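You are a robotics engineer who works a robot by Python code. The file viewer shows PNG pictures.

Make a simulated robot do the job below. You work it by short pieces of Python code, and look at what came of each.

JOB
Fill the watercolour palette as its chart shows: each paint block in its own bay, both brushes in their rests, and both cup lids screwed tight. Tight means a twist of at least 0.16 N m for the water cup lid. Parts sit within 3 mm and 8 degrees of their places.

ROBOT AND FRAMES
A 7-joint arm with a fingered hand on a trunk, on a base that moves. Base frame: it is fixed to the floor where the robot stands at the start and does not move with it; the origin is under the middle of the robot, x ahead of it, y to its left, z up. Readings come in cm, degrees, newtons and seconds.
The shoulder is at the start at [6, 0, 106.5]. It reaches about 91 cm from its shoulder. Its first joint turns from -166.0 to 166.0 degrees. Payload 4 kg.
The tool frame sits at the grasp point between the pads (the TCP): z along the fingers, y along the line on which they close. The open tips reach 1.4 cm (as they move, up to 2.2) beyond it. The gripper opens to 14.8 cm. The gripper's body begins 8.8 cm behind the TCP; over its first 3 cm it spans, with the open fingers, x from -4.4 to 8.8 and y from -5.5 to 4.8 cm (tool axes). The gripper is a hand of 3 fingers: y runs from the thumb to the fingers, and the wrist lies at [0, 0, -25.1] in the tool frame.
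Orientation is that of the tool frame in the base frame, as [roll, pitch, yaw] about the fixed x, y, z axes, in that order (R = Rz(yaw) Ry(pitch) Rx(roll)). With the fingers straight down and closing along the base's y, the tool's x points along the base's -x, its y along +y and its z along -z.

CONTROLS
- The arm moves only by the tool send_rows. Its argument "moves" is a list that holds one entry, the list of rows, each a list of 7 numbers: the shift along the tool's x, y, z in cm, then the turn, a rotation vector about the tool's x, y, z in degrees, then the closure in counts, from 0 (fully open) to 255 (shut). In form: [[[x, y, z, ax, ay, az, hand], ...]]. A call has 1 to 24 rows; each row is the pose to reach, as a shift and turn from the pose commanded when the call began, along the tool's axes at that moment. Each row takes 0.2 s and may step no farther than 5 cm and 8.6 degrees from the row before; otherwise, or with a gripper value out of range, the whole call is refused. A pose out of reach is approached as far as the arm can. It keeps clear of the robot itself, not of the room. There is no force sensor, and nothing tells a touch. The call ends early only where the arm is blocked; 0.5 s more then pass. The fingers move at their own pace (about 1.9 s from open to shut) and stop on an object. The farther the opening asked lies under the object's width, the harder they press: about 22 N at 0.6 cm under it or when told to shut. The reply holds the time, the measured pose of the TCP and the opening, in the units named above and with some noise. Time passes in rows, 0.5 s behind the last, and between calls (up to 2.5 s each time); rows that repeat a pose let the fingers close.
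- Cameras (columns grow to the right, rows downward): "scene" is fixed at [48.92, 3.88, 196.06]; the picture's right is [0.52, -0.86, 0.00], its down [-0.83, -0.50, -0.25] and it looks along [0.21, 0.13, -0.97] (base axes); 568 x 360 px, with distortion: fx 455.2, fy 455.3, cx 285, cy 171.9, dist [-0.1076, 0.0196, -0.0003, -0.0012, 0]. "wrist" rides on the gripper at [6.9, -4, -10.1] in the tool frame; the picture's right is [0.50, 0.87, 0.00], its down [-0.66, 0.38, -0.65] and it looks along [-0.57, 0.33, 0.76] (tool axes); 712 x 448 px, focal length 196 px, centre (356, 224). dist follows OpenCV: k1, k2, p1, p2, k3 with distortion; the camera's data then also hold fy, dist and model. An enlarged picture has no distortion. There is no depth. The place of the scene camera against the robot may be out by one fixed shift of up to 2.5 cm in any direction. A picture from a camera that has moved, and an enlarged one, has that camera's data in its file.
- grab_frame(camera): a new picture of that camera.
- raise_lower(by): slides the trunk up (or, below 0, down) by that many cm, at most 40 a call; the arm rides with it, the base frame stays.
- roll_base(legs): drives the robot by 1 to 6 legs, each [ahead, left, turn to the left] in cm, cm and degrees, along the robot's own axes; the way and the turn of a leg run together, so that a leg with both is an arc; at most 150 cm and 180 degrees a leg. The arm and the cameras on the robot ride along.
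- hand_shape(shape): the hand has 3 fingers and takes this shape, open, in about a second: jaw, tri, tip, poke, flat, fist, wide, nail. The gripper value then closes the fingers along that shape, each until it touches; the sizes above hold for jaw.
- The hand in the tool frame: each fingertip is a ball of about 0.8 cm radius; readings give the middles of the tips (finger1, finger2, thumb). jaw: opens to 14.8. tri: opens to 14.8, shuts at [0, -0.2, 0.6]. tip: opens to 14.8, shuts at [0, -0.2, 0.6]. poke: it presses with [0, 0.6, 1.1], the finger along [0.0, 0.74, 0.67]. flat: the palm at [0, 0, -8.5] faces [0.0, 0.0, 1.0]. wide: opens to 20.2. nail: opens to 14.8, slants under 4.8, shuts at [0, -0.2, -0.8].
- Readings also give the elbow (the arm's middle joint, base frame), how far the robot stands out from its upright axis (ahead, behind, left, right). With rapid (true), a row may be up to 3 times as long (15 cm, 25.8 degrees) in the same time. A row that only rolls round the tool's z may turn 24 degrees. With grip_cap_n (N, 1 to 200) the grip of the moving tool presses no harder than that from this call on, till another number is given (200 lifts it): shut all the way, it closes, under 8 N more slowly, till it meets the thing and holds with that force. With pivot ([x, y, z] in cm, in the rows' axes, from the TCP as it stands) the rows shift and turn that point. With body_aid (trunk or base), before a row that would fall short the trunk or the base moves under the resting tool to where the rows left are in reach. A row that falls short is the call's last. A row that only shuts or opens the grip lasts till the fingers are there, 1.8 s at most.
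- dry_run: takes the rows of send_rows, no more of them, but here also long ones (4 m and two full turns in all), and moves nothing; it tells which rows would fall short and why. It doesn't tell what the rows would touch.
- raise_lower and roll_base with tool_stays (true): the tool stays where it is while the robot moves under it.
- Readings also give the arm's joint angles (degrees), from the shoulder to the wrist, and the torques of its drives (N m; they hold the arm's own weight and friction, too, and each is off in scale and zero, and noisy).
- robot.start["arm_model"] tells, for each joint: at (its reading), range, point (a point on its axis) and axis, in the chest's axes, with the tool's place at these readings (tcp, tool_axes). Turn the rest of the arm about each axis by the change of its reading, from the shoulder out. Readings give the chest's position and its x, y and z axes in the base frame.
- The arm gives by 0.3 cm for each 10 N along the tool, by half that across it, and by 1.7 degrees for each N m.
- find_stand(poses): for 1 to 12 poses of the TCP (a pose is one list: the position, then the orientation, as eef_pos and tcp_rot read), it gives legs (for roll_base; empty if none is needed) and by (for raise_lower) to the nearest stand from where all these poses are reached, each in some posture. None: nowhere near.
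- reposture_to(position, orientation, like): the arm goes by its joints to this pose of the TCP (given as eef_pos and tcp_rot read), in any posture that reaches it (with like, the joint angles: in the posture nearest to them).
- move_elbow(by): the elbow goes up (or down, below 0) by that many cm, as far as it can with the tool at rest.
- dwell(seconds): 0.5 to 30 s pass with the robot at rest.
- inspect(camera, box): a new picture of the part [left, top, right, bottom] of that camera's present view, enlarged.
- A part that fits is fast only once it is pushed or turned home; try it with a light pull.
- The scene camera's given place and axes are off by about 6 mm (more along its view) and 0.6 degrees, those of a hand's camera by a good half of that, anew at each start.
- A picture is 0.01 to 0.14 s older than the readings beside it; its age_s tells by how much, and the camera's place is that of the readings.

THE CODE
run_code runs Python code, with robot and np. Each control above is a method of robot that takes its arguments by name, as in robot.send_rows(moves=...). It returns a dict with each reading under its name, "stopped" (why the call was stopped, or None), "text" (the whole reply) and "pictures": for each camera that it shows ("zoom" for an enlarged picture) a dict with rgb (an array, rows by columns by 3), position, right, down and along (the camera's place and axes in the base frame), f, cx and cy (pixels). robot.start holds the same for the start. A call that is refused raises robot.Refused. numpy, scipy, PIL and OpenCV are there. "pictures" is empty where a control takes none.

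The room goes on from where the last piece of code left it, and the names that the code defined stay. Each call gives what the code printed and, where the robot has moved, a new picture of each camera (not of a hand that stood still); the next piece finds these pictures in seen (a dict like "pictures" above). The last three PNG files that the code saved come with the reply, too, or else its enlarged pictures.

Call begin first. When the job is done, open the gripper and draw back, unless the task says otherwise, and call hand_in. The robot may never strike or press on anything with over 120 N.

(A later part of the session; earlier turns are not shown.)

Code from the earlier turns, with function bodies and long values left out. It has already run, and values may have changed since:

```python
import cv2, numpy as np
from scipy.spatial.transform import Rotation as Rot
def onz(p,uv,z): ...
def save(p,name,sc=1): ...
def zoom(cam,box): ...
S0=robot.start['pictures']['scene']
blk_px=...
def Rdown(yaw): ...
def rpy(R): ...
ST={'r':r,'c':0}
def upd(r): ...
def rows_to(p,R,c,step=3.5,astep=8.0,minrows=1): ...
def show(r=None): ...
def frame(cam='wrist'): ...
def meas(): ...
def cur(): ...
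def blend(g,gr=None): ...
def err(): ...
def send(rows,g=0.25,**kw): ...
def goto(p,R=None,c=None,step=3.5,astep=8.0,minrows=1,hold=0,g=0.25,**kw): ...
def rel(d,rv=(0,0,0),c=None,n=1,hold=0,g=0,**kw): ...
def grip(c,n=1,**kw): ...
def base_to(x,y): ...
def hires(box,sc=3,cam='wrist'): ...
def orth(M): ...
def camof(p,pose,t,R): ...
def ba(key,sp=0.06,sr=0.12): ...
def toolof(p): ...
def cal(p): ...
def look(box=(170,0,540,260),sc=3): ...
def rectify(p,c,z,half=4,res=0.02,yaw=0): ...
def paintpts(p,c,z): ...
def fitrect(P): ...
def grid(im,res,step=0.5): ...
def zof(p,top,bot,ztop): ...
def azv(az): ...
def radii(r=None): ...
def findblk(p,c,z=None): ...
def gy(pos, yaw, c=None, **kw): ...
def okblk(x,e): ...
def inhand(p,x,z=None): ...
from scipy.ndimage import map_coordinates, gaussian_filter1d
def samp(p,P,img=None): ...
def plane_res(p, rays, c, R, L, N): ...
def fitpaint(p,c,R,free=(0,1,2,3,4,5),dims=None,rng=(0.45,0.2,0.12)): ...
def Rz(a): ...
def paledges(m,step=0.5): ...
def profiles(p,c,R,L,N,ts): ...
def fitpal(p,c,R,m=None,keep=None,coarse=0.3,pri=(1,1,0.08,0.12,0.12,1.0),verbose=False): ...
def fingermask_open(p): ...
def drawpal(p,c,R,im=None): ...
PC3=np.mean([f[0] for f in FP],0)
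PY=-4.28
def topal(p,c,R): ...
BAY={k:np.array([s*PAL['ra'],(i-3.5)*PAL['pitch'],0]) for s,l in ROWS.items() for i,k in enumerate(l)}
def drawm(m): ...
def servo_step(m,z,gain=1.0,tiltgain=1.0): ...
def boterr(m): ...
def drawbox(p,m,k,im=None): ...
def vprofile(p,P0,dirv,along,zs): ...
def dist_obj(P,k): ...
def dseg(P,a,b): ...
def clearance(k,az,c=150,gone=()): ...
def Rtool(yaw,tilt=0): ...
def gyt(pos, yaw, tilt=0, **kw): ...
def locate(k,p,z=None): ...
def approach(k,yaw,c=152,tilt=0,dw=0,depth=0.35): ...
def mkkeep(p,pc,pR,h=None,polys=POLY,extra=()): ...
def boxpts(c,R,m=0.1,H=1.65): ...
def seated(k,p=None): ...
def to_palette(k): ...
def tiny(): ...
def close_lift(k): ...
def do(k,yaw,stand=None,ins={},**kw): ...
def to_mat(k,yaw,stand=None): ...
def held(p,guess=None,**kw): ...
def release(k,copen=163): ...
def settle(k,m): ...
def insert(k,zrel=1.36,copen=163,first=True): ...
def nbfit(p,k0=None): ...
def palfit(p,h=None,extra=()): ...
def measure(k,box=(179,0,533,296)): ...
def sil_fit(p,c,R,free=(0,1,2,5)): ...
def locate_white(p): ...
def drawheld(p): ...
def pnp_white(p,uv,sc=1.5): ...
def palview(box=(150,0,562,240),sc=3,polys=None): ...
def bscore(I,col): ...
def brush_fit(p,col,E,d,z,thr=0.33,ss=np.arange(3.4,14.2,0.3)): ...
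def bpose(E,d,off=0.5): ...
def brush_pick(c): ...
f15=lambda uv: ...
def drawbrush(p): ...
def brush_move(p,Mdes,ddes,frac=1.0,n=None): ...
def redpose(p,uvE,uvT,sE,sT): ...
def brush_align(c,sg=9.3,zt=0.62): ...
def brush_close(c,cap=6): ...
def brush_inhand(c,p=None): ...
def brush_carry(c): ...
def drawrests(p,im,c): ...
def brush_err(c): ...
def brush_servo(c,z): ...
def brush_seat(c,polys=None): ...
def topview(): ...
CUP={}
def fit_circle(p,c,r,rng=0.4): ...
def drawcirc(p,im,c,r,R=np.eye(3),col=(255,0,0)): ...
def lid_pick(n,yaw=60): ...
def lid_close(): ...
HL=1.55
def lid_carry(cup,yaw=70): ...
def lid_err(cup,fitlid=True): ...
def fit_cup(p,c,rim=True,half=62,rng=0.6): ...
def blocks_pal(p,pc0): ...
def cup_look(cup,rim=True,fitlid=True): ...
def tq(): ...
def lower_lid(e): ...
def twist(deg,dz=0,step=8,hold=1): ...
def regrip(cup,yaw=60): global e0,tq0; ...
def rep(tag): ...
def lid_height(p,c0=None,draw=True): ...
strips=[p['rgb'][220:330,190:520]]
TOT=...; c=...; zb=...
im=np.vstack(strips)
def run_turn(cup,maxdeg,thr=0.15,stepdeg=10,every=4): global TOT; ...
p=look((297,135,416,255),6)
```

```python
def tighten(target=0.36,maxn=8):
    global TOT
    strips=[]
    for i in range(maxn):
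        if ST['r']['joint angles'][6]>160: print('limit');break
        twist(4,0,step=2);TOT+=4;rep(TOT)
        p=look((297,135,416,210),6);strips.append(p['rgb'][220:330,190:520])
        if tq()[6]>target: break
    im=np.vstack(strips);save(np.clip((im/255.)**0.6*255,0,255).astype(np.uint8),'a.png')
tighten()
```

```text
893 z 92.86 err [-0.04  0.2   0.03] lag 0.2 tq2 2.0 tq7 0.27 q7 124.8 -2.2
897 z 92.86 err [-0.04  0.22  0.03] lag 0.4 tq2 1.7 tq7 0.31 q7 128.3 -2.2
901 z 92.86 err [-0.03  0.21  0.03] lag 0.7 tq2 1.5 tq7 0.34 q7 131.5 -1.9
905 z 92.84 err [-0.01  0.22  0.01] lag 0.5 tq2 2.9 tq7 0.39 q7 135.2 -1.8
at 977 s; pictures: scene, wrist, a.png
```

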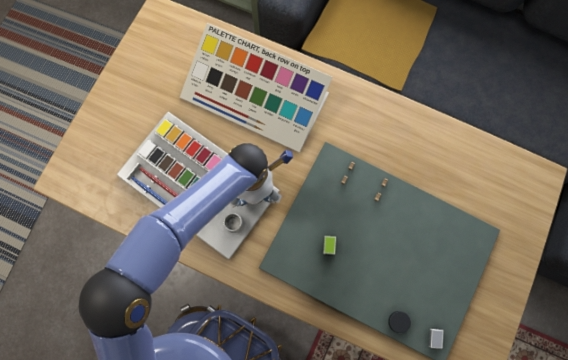

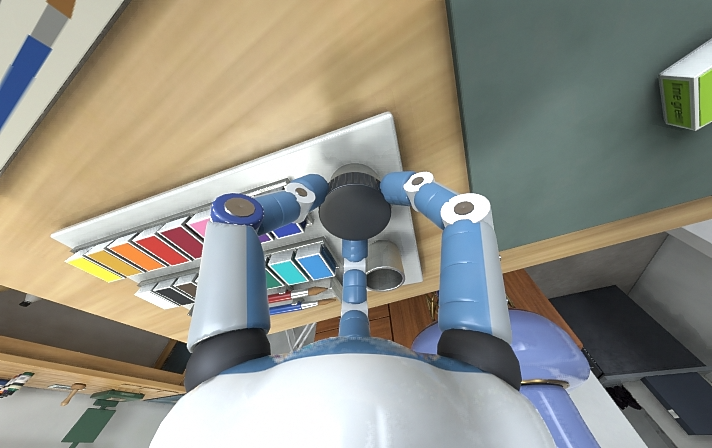

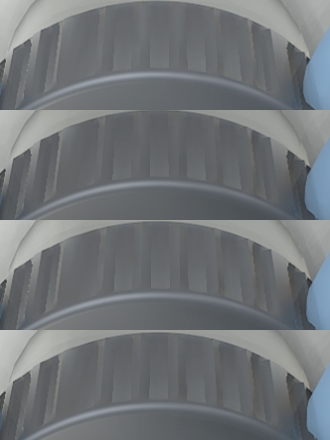

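```python
tiny();upd(robot.dwell(seconds=1));rep('hold')
grip(148,4);rep('open');rel((0,0,6),n=4)
gyt((57,14,100),-60,0);base_to(4,-18)
im=lid_pick('B');im=lid_close();save(im,'a.png')
```

```text
hold z 92.84 err [-0.01  0.21  0.01] lag 0.6 tq2 2.3 tq7 0.42 q7 135.2 -1.8
open z 92.97 err [0.01 0.05 0.14] lag -0.0 tq2 1.6 tq7 0.02 q7 135.7 0.1
[ 56.646 -22.905  90.22 ] 2.35 65
[ 56.809 -22.956  90.22 ] 2.36 63
[-0.059 -0.08   0.173] 2.37 61 (array([4.15, 4.1 , 4.18]), array([0.55, 0.65, 0.62]))
[[2.62, 1.57, 0.51], [-2.44, 1.48, 0.53], [-0.02, -2.88, 0.45]] 4.52
[[2.49, 1.51, 0.52], [-2.44, 1.48, 0.53], [-0.02, -2.88, 0.45]] 4.47
[[2.49, 1.51, 0.52], [-2.44, 1.48, 0.53], [-0.02, -2.88, 0.45]] 4.47
[ 0.029 -0.021  0.05 ] 2.36 61
at 1002 s; pictures: scene, wrist, t.png, a.png
```

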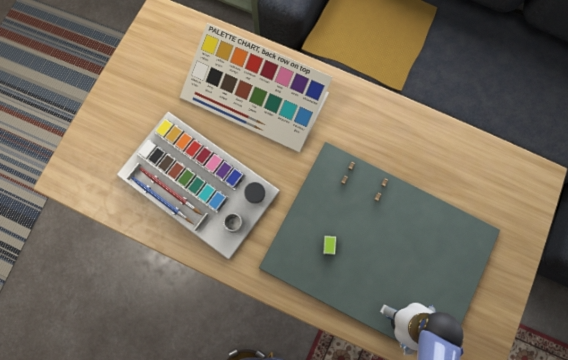

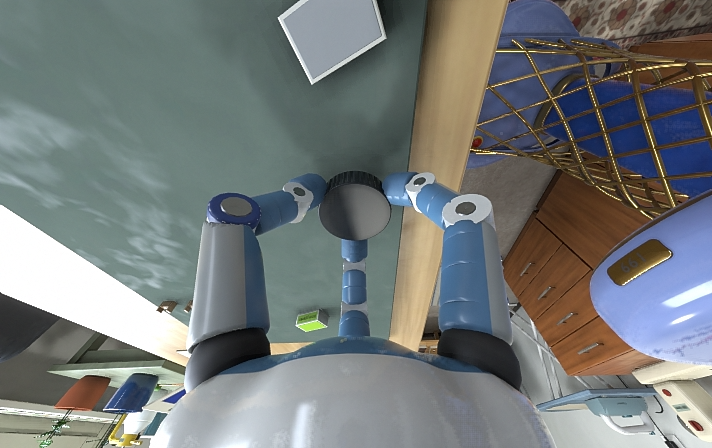

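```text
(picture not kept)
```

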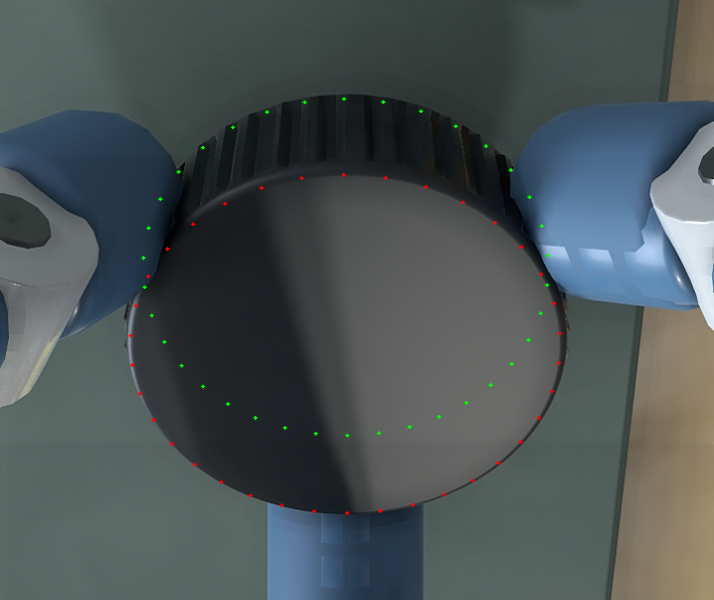

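```python
def lid_carry(cup,yaw=70):
    rel((0,0,6),n=3);b=ST['r']['robot x, y, heading'];gyt((b[0]+50,b[1]+10,99),yaw,0);base_to(3,8)
    W=PC3+Rz(PY)@CUP[cup];T=W-Rdown(yaw)@ST['lT'];gyt([T[0],T[1],99],yaw,0);gyt(T+[0,0,HL+1.7],yaw,0,step=1.5,hold=2)
lid_carry('F');ST['cupW']=PC3+Rz(PY)@CUP['F']+[0.0,-0.2,-0.1]
p,e,im=cup_look('F');save(im[:450],'b.png')
if np.linalg.norm(e[:2])<0.8:
    rel([-e[0],-e[1],HL+1.1-e[2]],n=2,hold=1);p,e,im=cup_look('F');save(im[:450],'a.png',1.3)
```

```text
cup arcs [(array([55.88, 21.32, 92.6 ]), 27), (array([55.86, 21.34, 92.6 ]), 26)]
  cup from blocks [55.84 21.22 92.57] 2
  lid in hand [ 0.05 -0.02  0.05] 2.38 52
  lid top minus rim centre [-0.31  0.4   3.5 ]
  cup arcs [(array([55.85, 21.38, 92.6 ]), 19), (array([55.82, 21.4 , 92.6 ]), 27)]
  cup from blocks [55.82 21.27 92.58] 2
  lid in hand [ 0.05 -0.01  0.05] 2.38 49
  lid top minus rim centre [ 0.02 -0.07  2.72]
at 1010 s; pictures: scene, wrist, b.png, a.png
```

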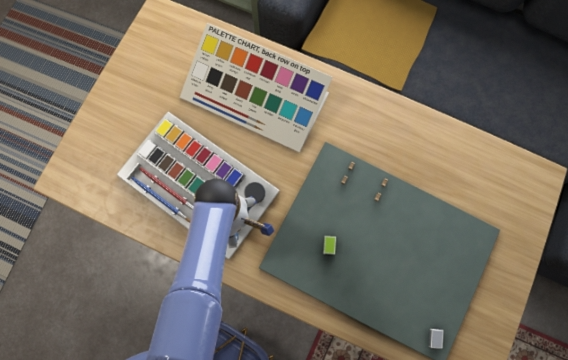

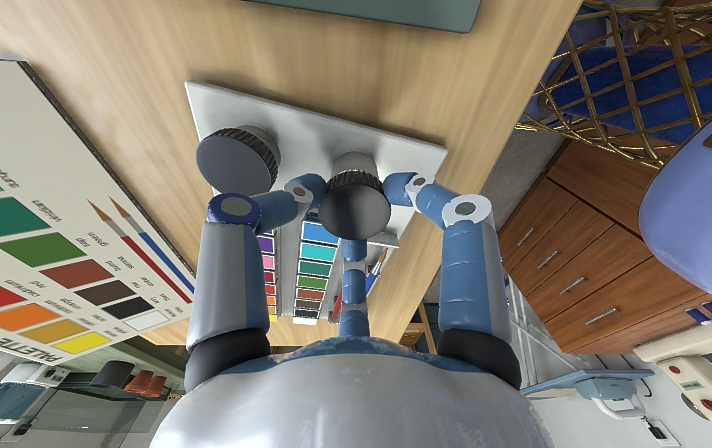

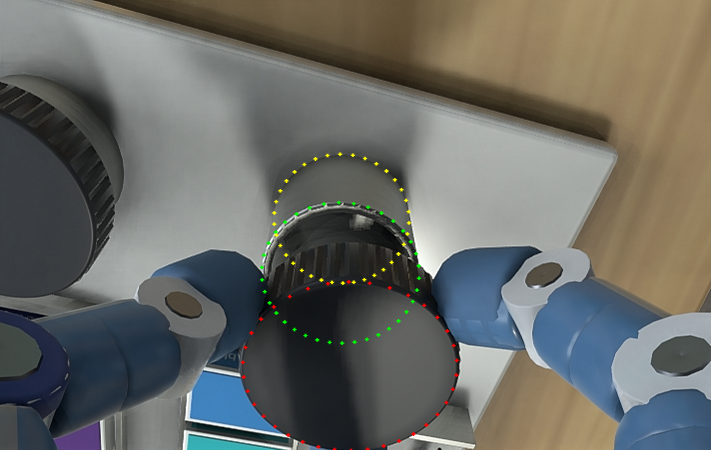

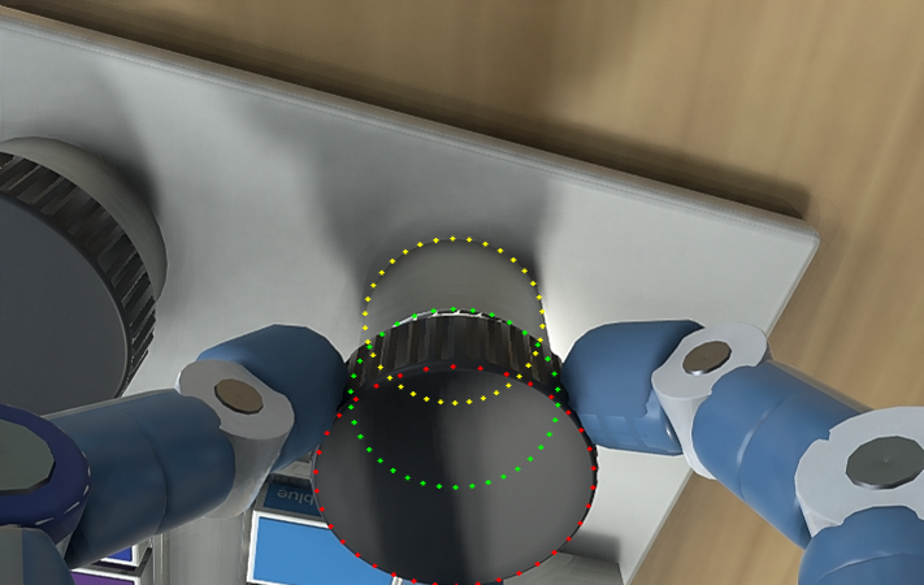

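```python
tiny()
tq0,e0=lower_lid(e*[1,1,1]+[0,-0.05,0]);p=look((297,135,416,255),6);c,zb=lid_height(p,np.array([*ST['cupW'][:2],92.6]))
TOT=0
if -0.85<zb<-0.4:
    rel((0,0,0.06));rep('start');done=run_turn('F',300,stepdeg=15,every=3);p=look((297,135,416,255),6);lid_height(p);print(done)
else: save(p,'a.png')
```

```text
1.6 [ 0.06  0.01 -0.05] [-0.41  0.33 -0.28 -0.3  -0.06 -0.01  0.03] [0.52, 0.45, 0.45]
1.4 [0.08 0.09 0.  ] [-0.22 -0.13 -0.2   0.08 -0.05 -0.05  0.04] [0.52, 0.45, 0.45]
1.2 [ 0.06  0.04 -0.02] [-0.12 -0.14 -0.16  0.22 -0.04 -0.04  0.03] [0.52, 0.45, 0.45]
1.0 [ 0.   -0.1  -0.06] [ 0.46 -1.46 -0.02 -0.8  -0.14 -0.38 -0.01] [0.52, 0.56, 0.52]
0.8 [-0.01 -0.08  0.11] [-0.23  0.68 -0.67  0.1  -0.3  -0.15  0.04] [0.54, 0.46, 0.5]
0.6 [-0.04  0.07  0.41] [ 0.58  2.71 -0.85  1.94 -0.18  0.26  0.  ] [0.54, 0.46, 0.5]
cup [55.76 21.3  92.6 ] 30 lid bottom minus rim -0.60
start z 93.66 err [-0.03  0.06  0.35] lag -0.4 tq2 2.5 tq7 -0.06 q7 -129.4 0.8
15 z 93.64 err [-0.01  0.07  0.34] lag 0.0 tq2 2.5 tq7 0.10 q7 -116.7 -1.6
60 z 93.61 err [-0.05  0.06  0.35] lag 0.0 tq2 2.3 tq7 0.01 q7 -77.9 -0.1
105 z 93.47 err [-0.02  0.02  0.24] lag -0.2 tq2 1.5 tq7 0.06 q7 -39.2 -0.3
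150 z 93.42 err [0.01 0.06 0.23] lag 0.2 tq2 2.3 tq7 -0.02 q7 -2.0 1.0
195 z 93.31 err [-0.03 -0.    0.16] lag -0.1 tq2 2.6 tq7 0.07 q7 37.1 -0.1
240 z 93.33 err [-0.01  0.01  0.21] lag 0.0 tq2 2.8 tq7 0.08 q7 74.4 0.2
285 z 93.31 err [-0.01  0.03  0.23] lag -0.1 tq2 1.7 tq7 0.03 q7 113.8 0.2
cup [55.94 21.41 92.63] 26 lid bottom minus rim -0.82
False
at 1033 s; pictures: scene, wrist, t.png
```

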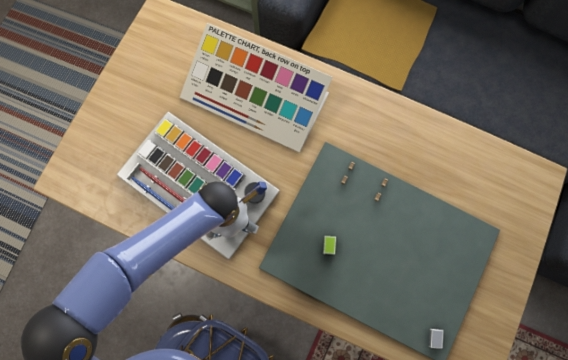

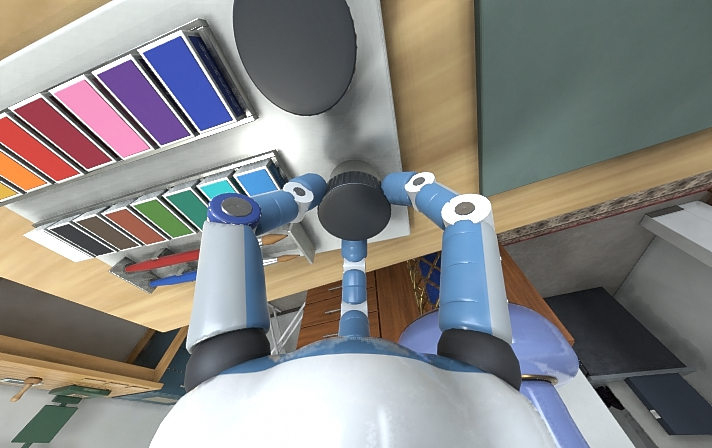

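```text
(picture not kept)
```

```python
tiny()
def regrip(cup,yaw=65):
    global tq0,e0
    dz=float(np.clip((err()[0]-e0)[2],0,0.3));c_lid=cur()[0]+cur()[1]@(ST['lT']*[1,1,0])+[0,0,dz]
    rel((0,0,dz));grip(148,3);rel((0,0,2.5),n=3)
    gyt(c_lid+[0,0,2.5],yaw,0,hold=2,g=0)
    p=look((267,110,445,260),4);t,Rt=p['raw'];c,r,k=fit_circle(p,t+[0,0,-2.5],2.38);print('  lid seen at',np.round(c-t,2),round(r,2),k);assert k>30 and np.linalg.norm((c-t)[:2])<0.5
    rel([*(0.5*(c-t)[:2]),-2.5],n=4,hold=1)
    grip(164,2,grip_cap_n=7);grip(255,5);grip(255,3,grip_cap_n=18)
    ST['lT']=np.zeros(3);tq0=tq();e0=err()[0];rel((0,0,-0.1),hold=1)
done=run_turn('F',450,stepdeg=15,every=3);p=look((297,135,416,255),6);lid_height(p);print(done)
```

```text
315 z 93.21 err [-0.08  0.03  0.15] lag 0.1 tq2 2.3 tq7 0.08 q7 140.2 0.2
  lid seen at [-0.04 -0.   -2.5 ] 2.42 51
360 z 93.08 err [-0.01  0.    0.06] lag -0.2 tq2 0.0 tq7 0.05 q7 -101.7 0.2
405 z 93.18 err [-0.11 -0.02  0.2 ] lag -0.1 tq2 0.8 tq7 0.00 q7 -63.0 1.0
450 z 93.1 err [-0.15  0.    0.16] lag 0.1 tq2 0.7 tq7 0.03 q7 -25.5 1.0
495 z 92.97 err [-0.1   0.15  0.06] lag -0.2 tq2 0.8 tq7 0.04 q7 13.5 0.7
540 z 92.96 err [-0.09  0.14  0.09] lag -0.2 tq2 0.7 tq7 0.07 q7 51.6 0.7
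585 z 92.94 err [-0.15  0.19  0.1 ] lag -0.1 tq2 0.7 tq7 0.02 q7 90.0 0.7
630 z 92.85 err [-0.08  0.12  0.05] lag 0.2 tq2 0.5 tq7 0.01 q7 129.3 0.7
  lid seen at [ 0.01 -0.05 -2.5 ] 2.41 46
675 z 92.82 err [ 0.   -0.01  0.07] lag 0.0 tq2 0.6 tq7 0.00 q7 -116.2 -0.9
720 z 92.92 err [-0.09  0.09  0.21] lag -0.1 tq2 0.7 tq7 0.11 q7 -78.3 0.1
cup [55.72 21.43 92.63] 25 lid bottom minus rim -1.06
False
at 1100 s; pictures: scene, wrist, t.png
```

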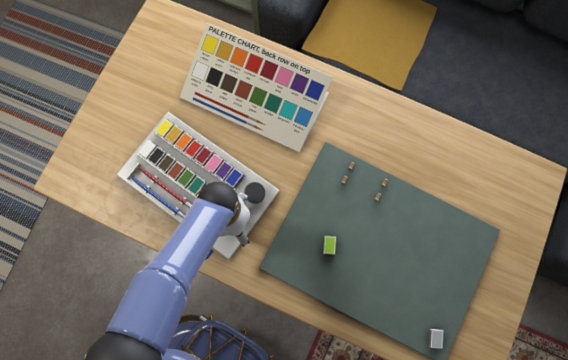

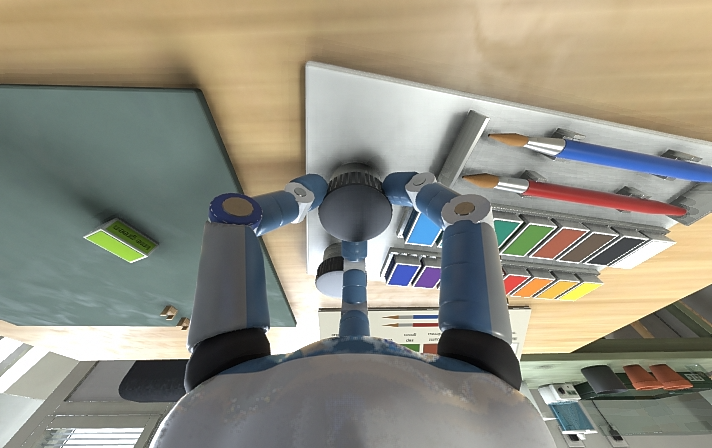

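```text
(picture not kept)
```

```python
tiny()
done=run_turn('F',220,stepdeg=10,every=4,thr=0.17);print(done)
if done: tighten(0.37,8)
p=look((297,135,416,255),6);lid_height(p)
```

```text
760 z 92.88 err [-0.08  0.11  0.2 ] lag 0.0 tq2 0.8 tq7 0.08 q7 -44.4 -0.7
800 z 92.83 err [-0.13  0.05  0.18] lag 0.4 tq2 1.1 tq7 -0.02 q7 -11.1 0.3
840 z 92.8 err [-0.1   0.08  0.18] lag 0.0 tq2 1.5 tq7 0.05 q7 23.6 -0.7
880 z 92.66 err [-0.17  0.14  0.08] lag 0.3 tq2 1.1 tq7 0.20 q7 57.2 -1.1
True
884 z 92.65 err [-0.17  0.15  0.07] lag 0.3 tq2 1.8 tq7 0.19 q7 60.6 -1.1
888 z 92.65 err [-0.17  0.16  0.07] lag 0.3 tq2 1.9 tq7 0.18 q7 64.2 -1.1
892 z 92.66 err [-0.17  0.17  0.08] lag 0.3 tq2 0.9 tq7 0.23 q7 67.8 -1.1
896 z 92.64 err [-0.16  0.17  0.06] lag 0.5 tq2 1.4 tq7 0.35 q7 71.2 -1.1
900 z 92.65 err [-0.14  0.18  0.07] lag 0.6 tq2 1.8 tq7 0.36 q7 74.6 -1.1
904 z 92.65 err [-0.2   0.17  0.07] lag 0.7 tq2 1.7 tq7 0.52 q7 78.0 -3.3
cup [55.36 21.23 92.63] 24 lid bottom minus rim -0.80
at 1115 s; pictures: scene, wrist, t.png, a.png
```

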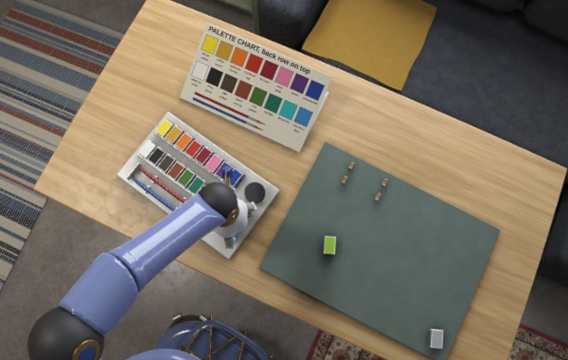

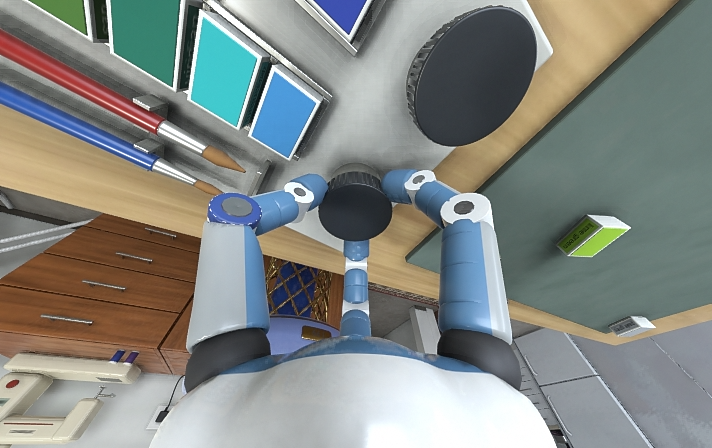

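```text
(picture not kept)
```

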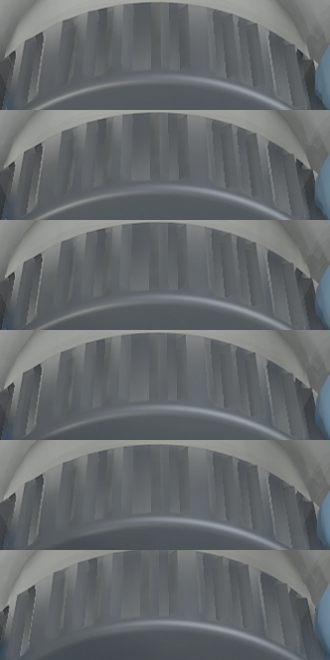

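```python
rep('hold');grip(148,4);rep('open');rel((0,0,6),n=4)
gyt((59.5,21,100),-60,0);gyt((60,14,96.5),55.7,0,c=0,hold=5)
p=look((238,150,475,330),4);pc=PC3+[0,-0.15,-0.1]
for cup in 'BF':
    c0=PC3+Rz(PY)@CUP[cup]+[0,-0.15,-0.1];c,zb=lid_height(p,c0);print(fit_circle(p,c+[0,0,0.35],2.38))
save(p,'a.png',1.2)
```

```text
hold z 92.65 err [-0.2   0.17  0.07] lag 0.7 tq2 1.7 tq7 0.52 q7 78.0 -3.3
open z 92.72 err [0.09 0.01 0.14] lag -0.1 tq2 1.3 tq7 0.02 q7 78.5 -0.9
cup [64.34 20.58 92.63] 30 lid bottom minus rim -1.22
(array([64.306, 20.512, 92.981]), np.float64(2.340936468337846), 48)
cup [55.94 21.2  92.6 ] 28 lid bottom minus rim -1.22
(array([55.974, 21.148, 92.955]), np.float64(2.3281474949823986), 60)
at 1125 s; pictures: scene, wrist, a.png
```

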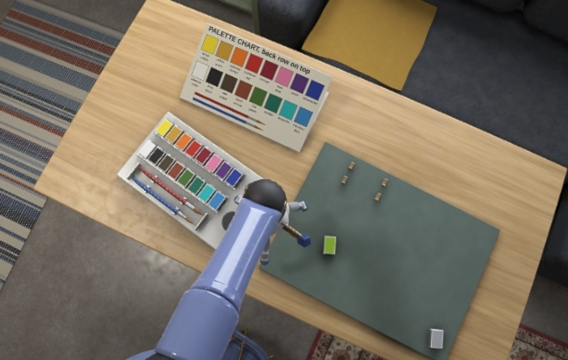

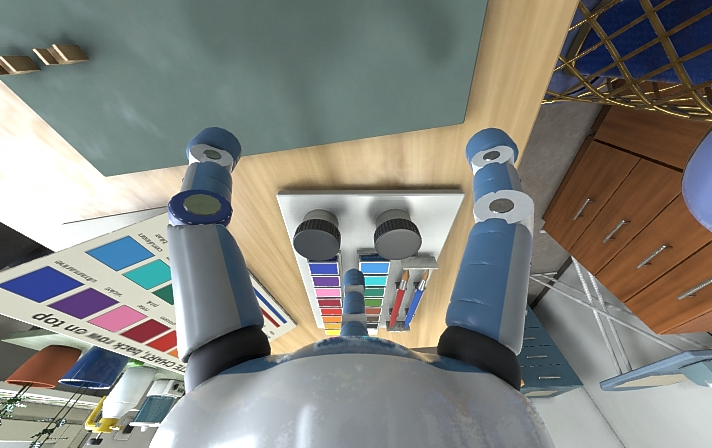

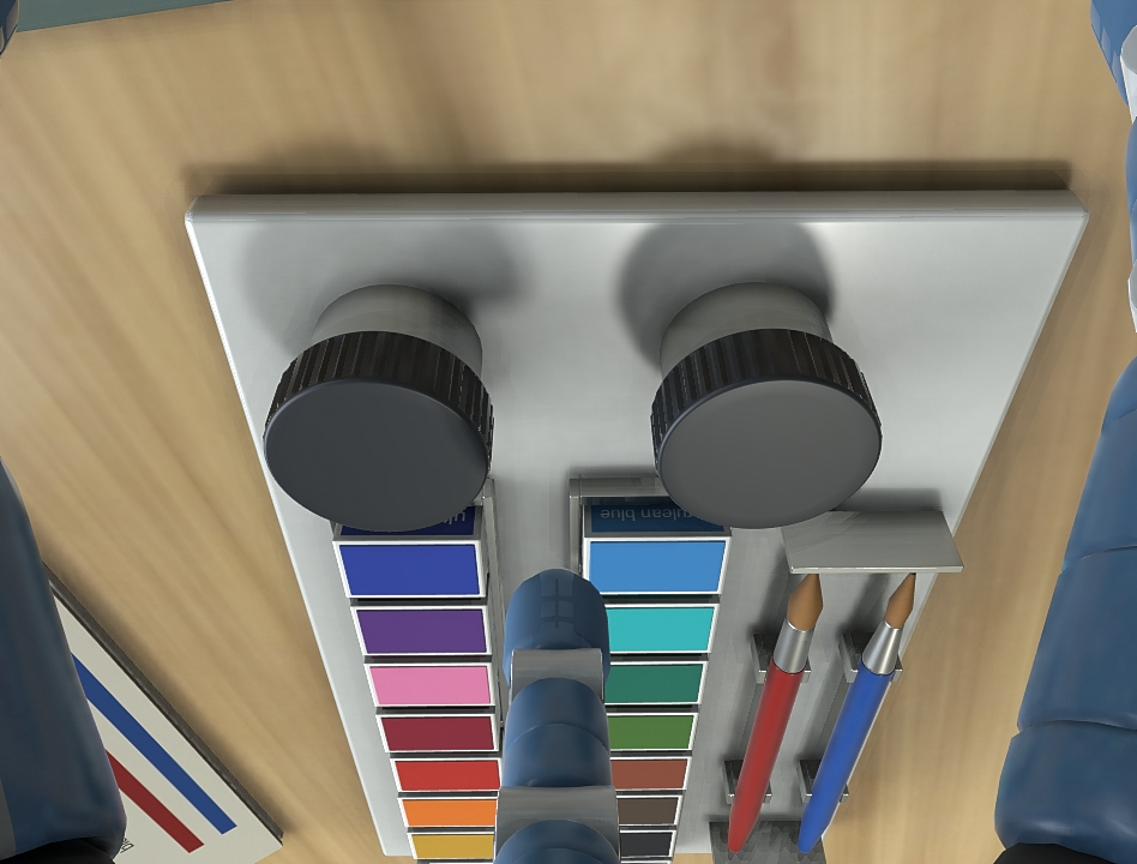

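```python
gyt((58,22,102),-34.3,0);base_to(5,22);gyt((65,38.5,103),-34.3,0,hold=2)
p=palview((200,0,512,200),4);pc,pR=p['pal']
for k in BAY:
    if k=='white': continue
    c,R,e,n=fitpaint(p,pc+pR@(BAY[k]+[0,0,1.25]),pR,rng=(0.25,0.15,0.1))
    print(k,np.round(pR.T@(c-pc)-BAY[k],2),np.round(Rot.from_matrix(pR.T@R).as_rotvec(degrees=True),1),n)
im,_=rectify(p,pc+pR@[0,0,0],pc[2]+1.25,(13.5,6.5),0.022,rpy(pR)[2])
p2,im2=topview();save(np.vstack([im[:,:1200],im2]),'a.png')
gyt((52,28,108),0,0,c=0);base_to(0,0);gyt((38,3,112),0,0,c=0);show()
save(zoom('scene',[105,10,345,265]),'b.png',2)
S1=frame('scene')
for k in('lime','grey'):
    print(k,[np.round(findblk(zz,onz(S0,blk_px[k],90.5)[0],90.5)[0][:3],1) for zz in(S0,S1)])
```

```text
nb 4 [ 0.02  0.01 -0.  ] [ 0.11  0.23 -0.02] 154 0.015 -4.21
ultra [-0.1   0.06  1.3 ] [ 0.6 -0.4  0. ] 48
violet [-0.11 -0.04  1.27] [ 0.8 -0.6  0.3] 48
pink [ 0.01 -0.12  1.13] [-1.   0.4 -0.1] 48
crimson [ 0.04 -0.07  1.12] [ 0.6 -1.3  0.2] 48
red [-0.06 -0.08  1.12] [-0.1 -1.5 -0.2] 48
orange [ 0.02 -0.09  1.15] [-0.4 -1.  -0.1] 48
ochre [-0.05 -0.1   1.28] [-0.6 -0.6 -0.2] 48
lemon [ 0.   -0.03  1.01] [-0.5 -0.5  0.5] 48
cerulean [-0.04 -0.05  1.23] [ 0.1 -0.2  0.1] 48
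turq [-0.04 -0.09  1.21] [ 0.4 -0.7  0.4] 48
viridian [-0.03 -0.09  1.28] [ 1.7 -0.1  0.4] 48
sap [-0.01 -0.05  1.24] [ 2.7 -1.9  0.1] 48
sienna [-0.07 -0.06  1.26] [-3.  -1.6 -0.1] 48
umber [ 0.03 -0.12  1.28] [-1.6 -0.5 -0. ] 48
black [ 0.02 -0.12  1.27] [-0.8 -0.5 -0. ] 48
nb 4 [ 0.05 -0.07  0.02] [-0.12  0.1  -0.1 ] 93 0.012 -4.37
pos [38.04, 3.2, 111.83] rot [-179.9, 0.2, 179.9] yaw -0.0 open 14.79 tips [[7.1, 4.09, 0.61], [-7.18, 4.15, 0.6], [-0.01, -8.21, 0.65]] q [-15.5, -4.7, -8.0, 118.1, -0.8, 66.3, -83.1] base [0.07, -0.03, -1.0]
lime [array([62.6,  0.3, 24.9]), array([62.6,  0.3, 25.2])]
grey [array([ 56.8, -31.1,  24.7]), array([ 56.8, -31.1,  24.7])]
at 1138 s; pictures: scene, wrist, a.png, b.png
```

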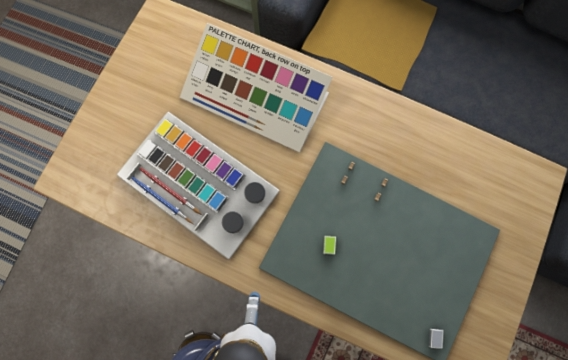

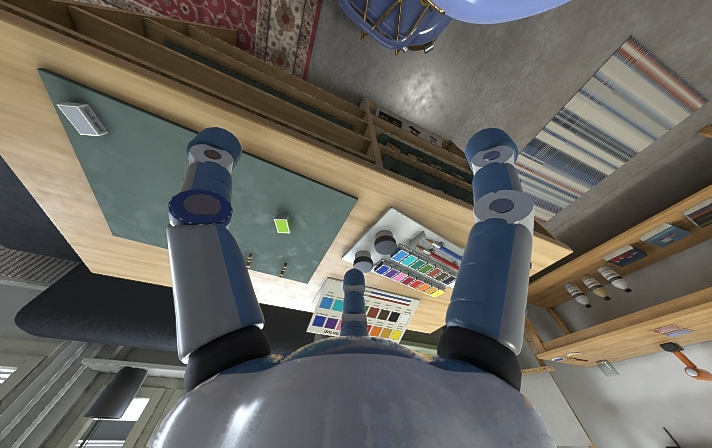

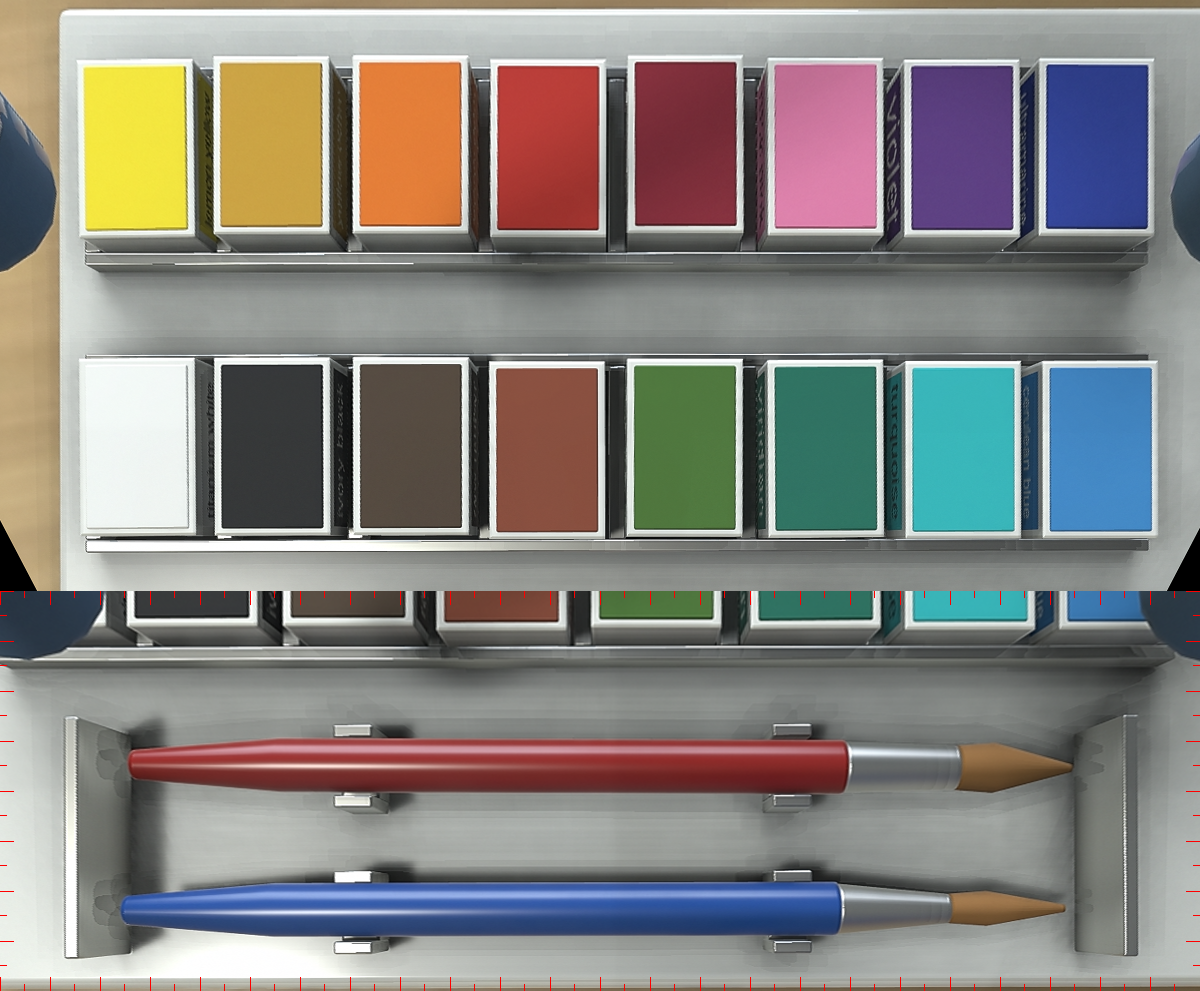

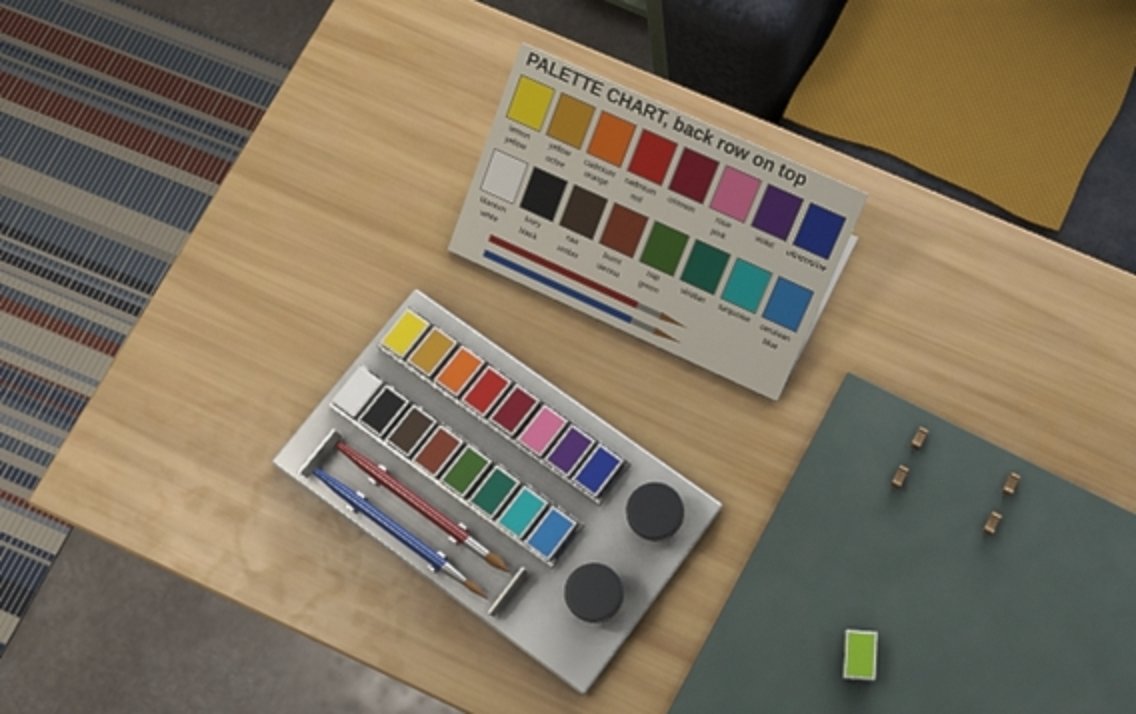

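Request:
hand_in()

```text
Handed in.
```

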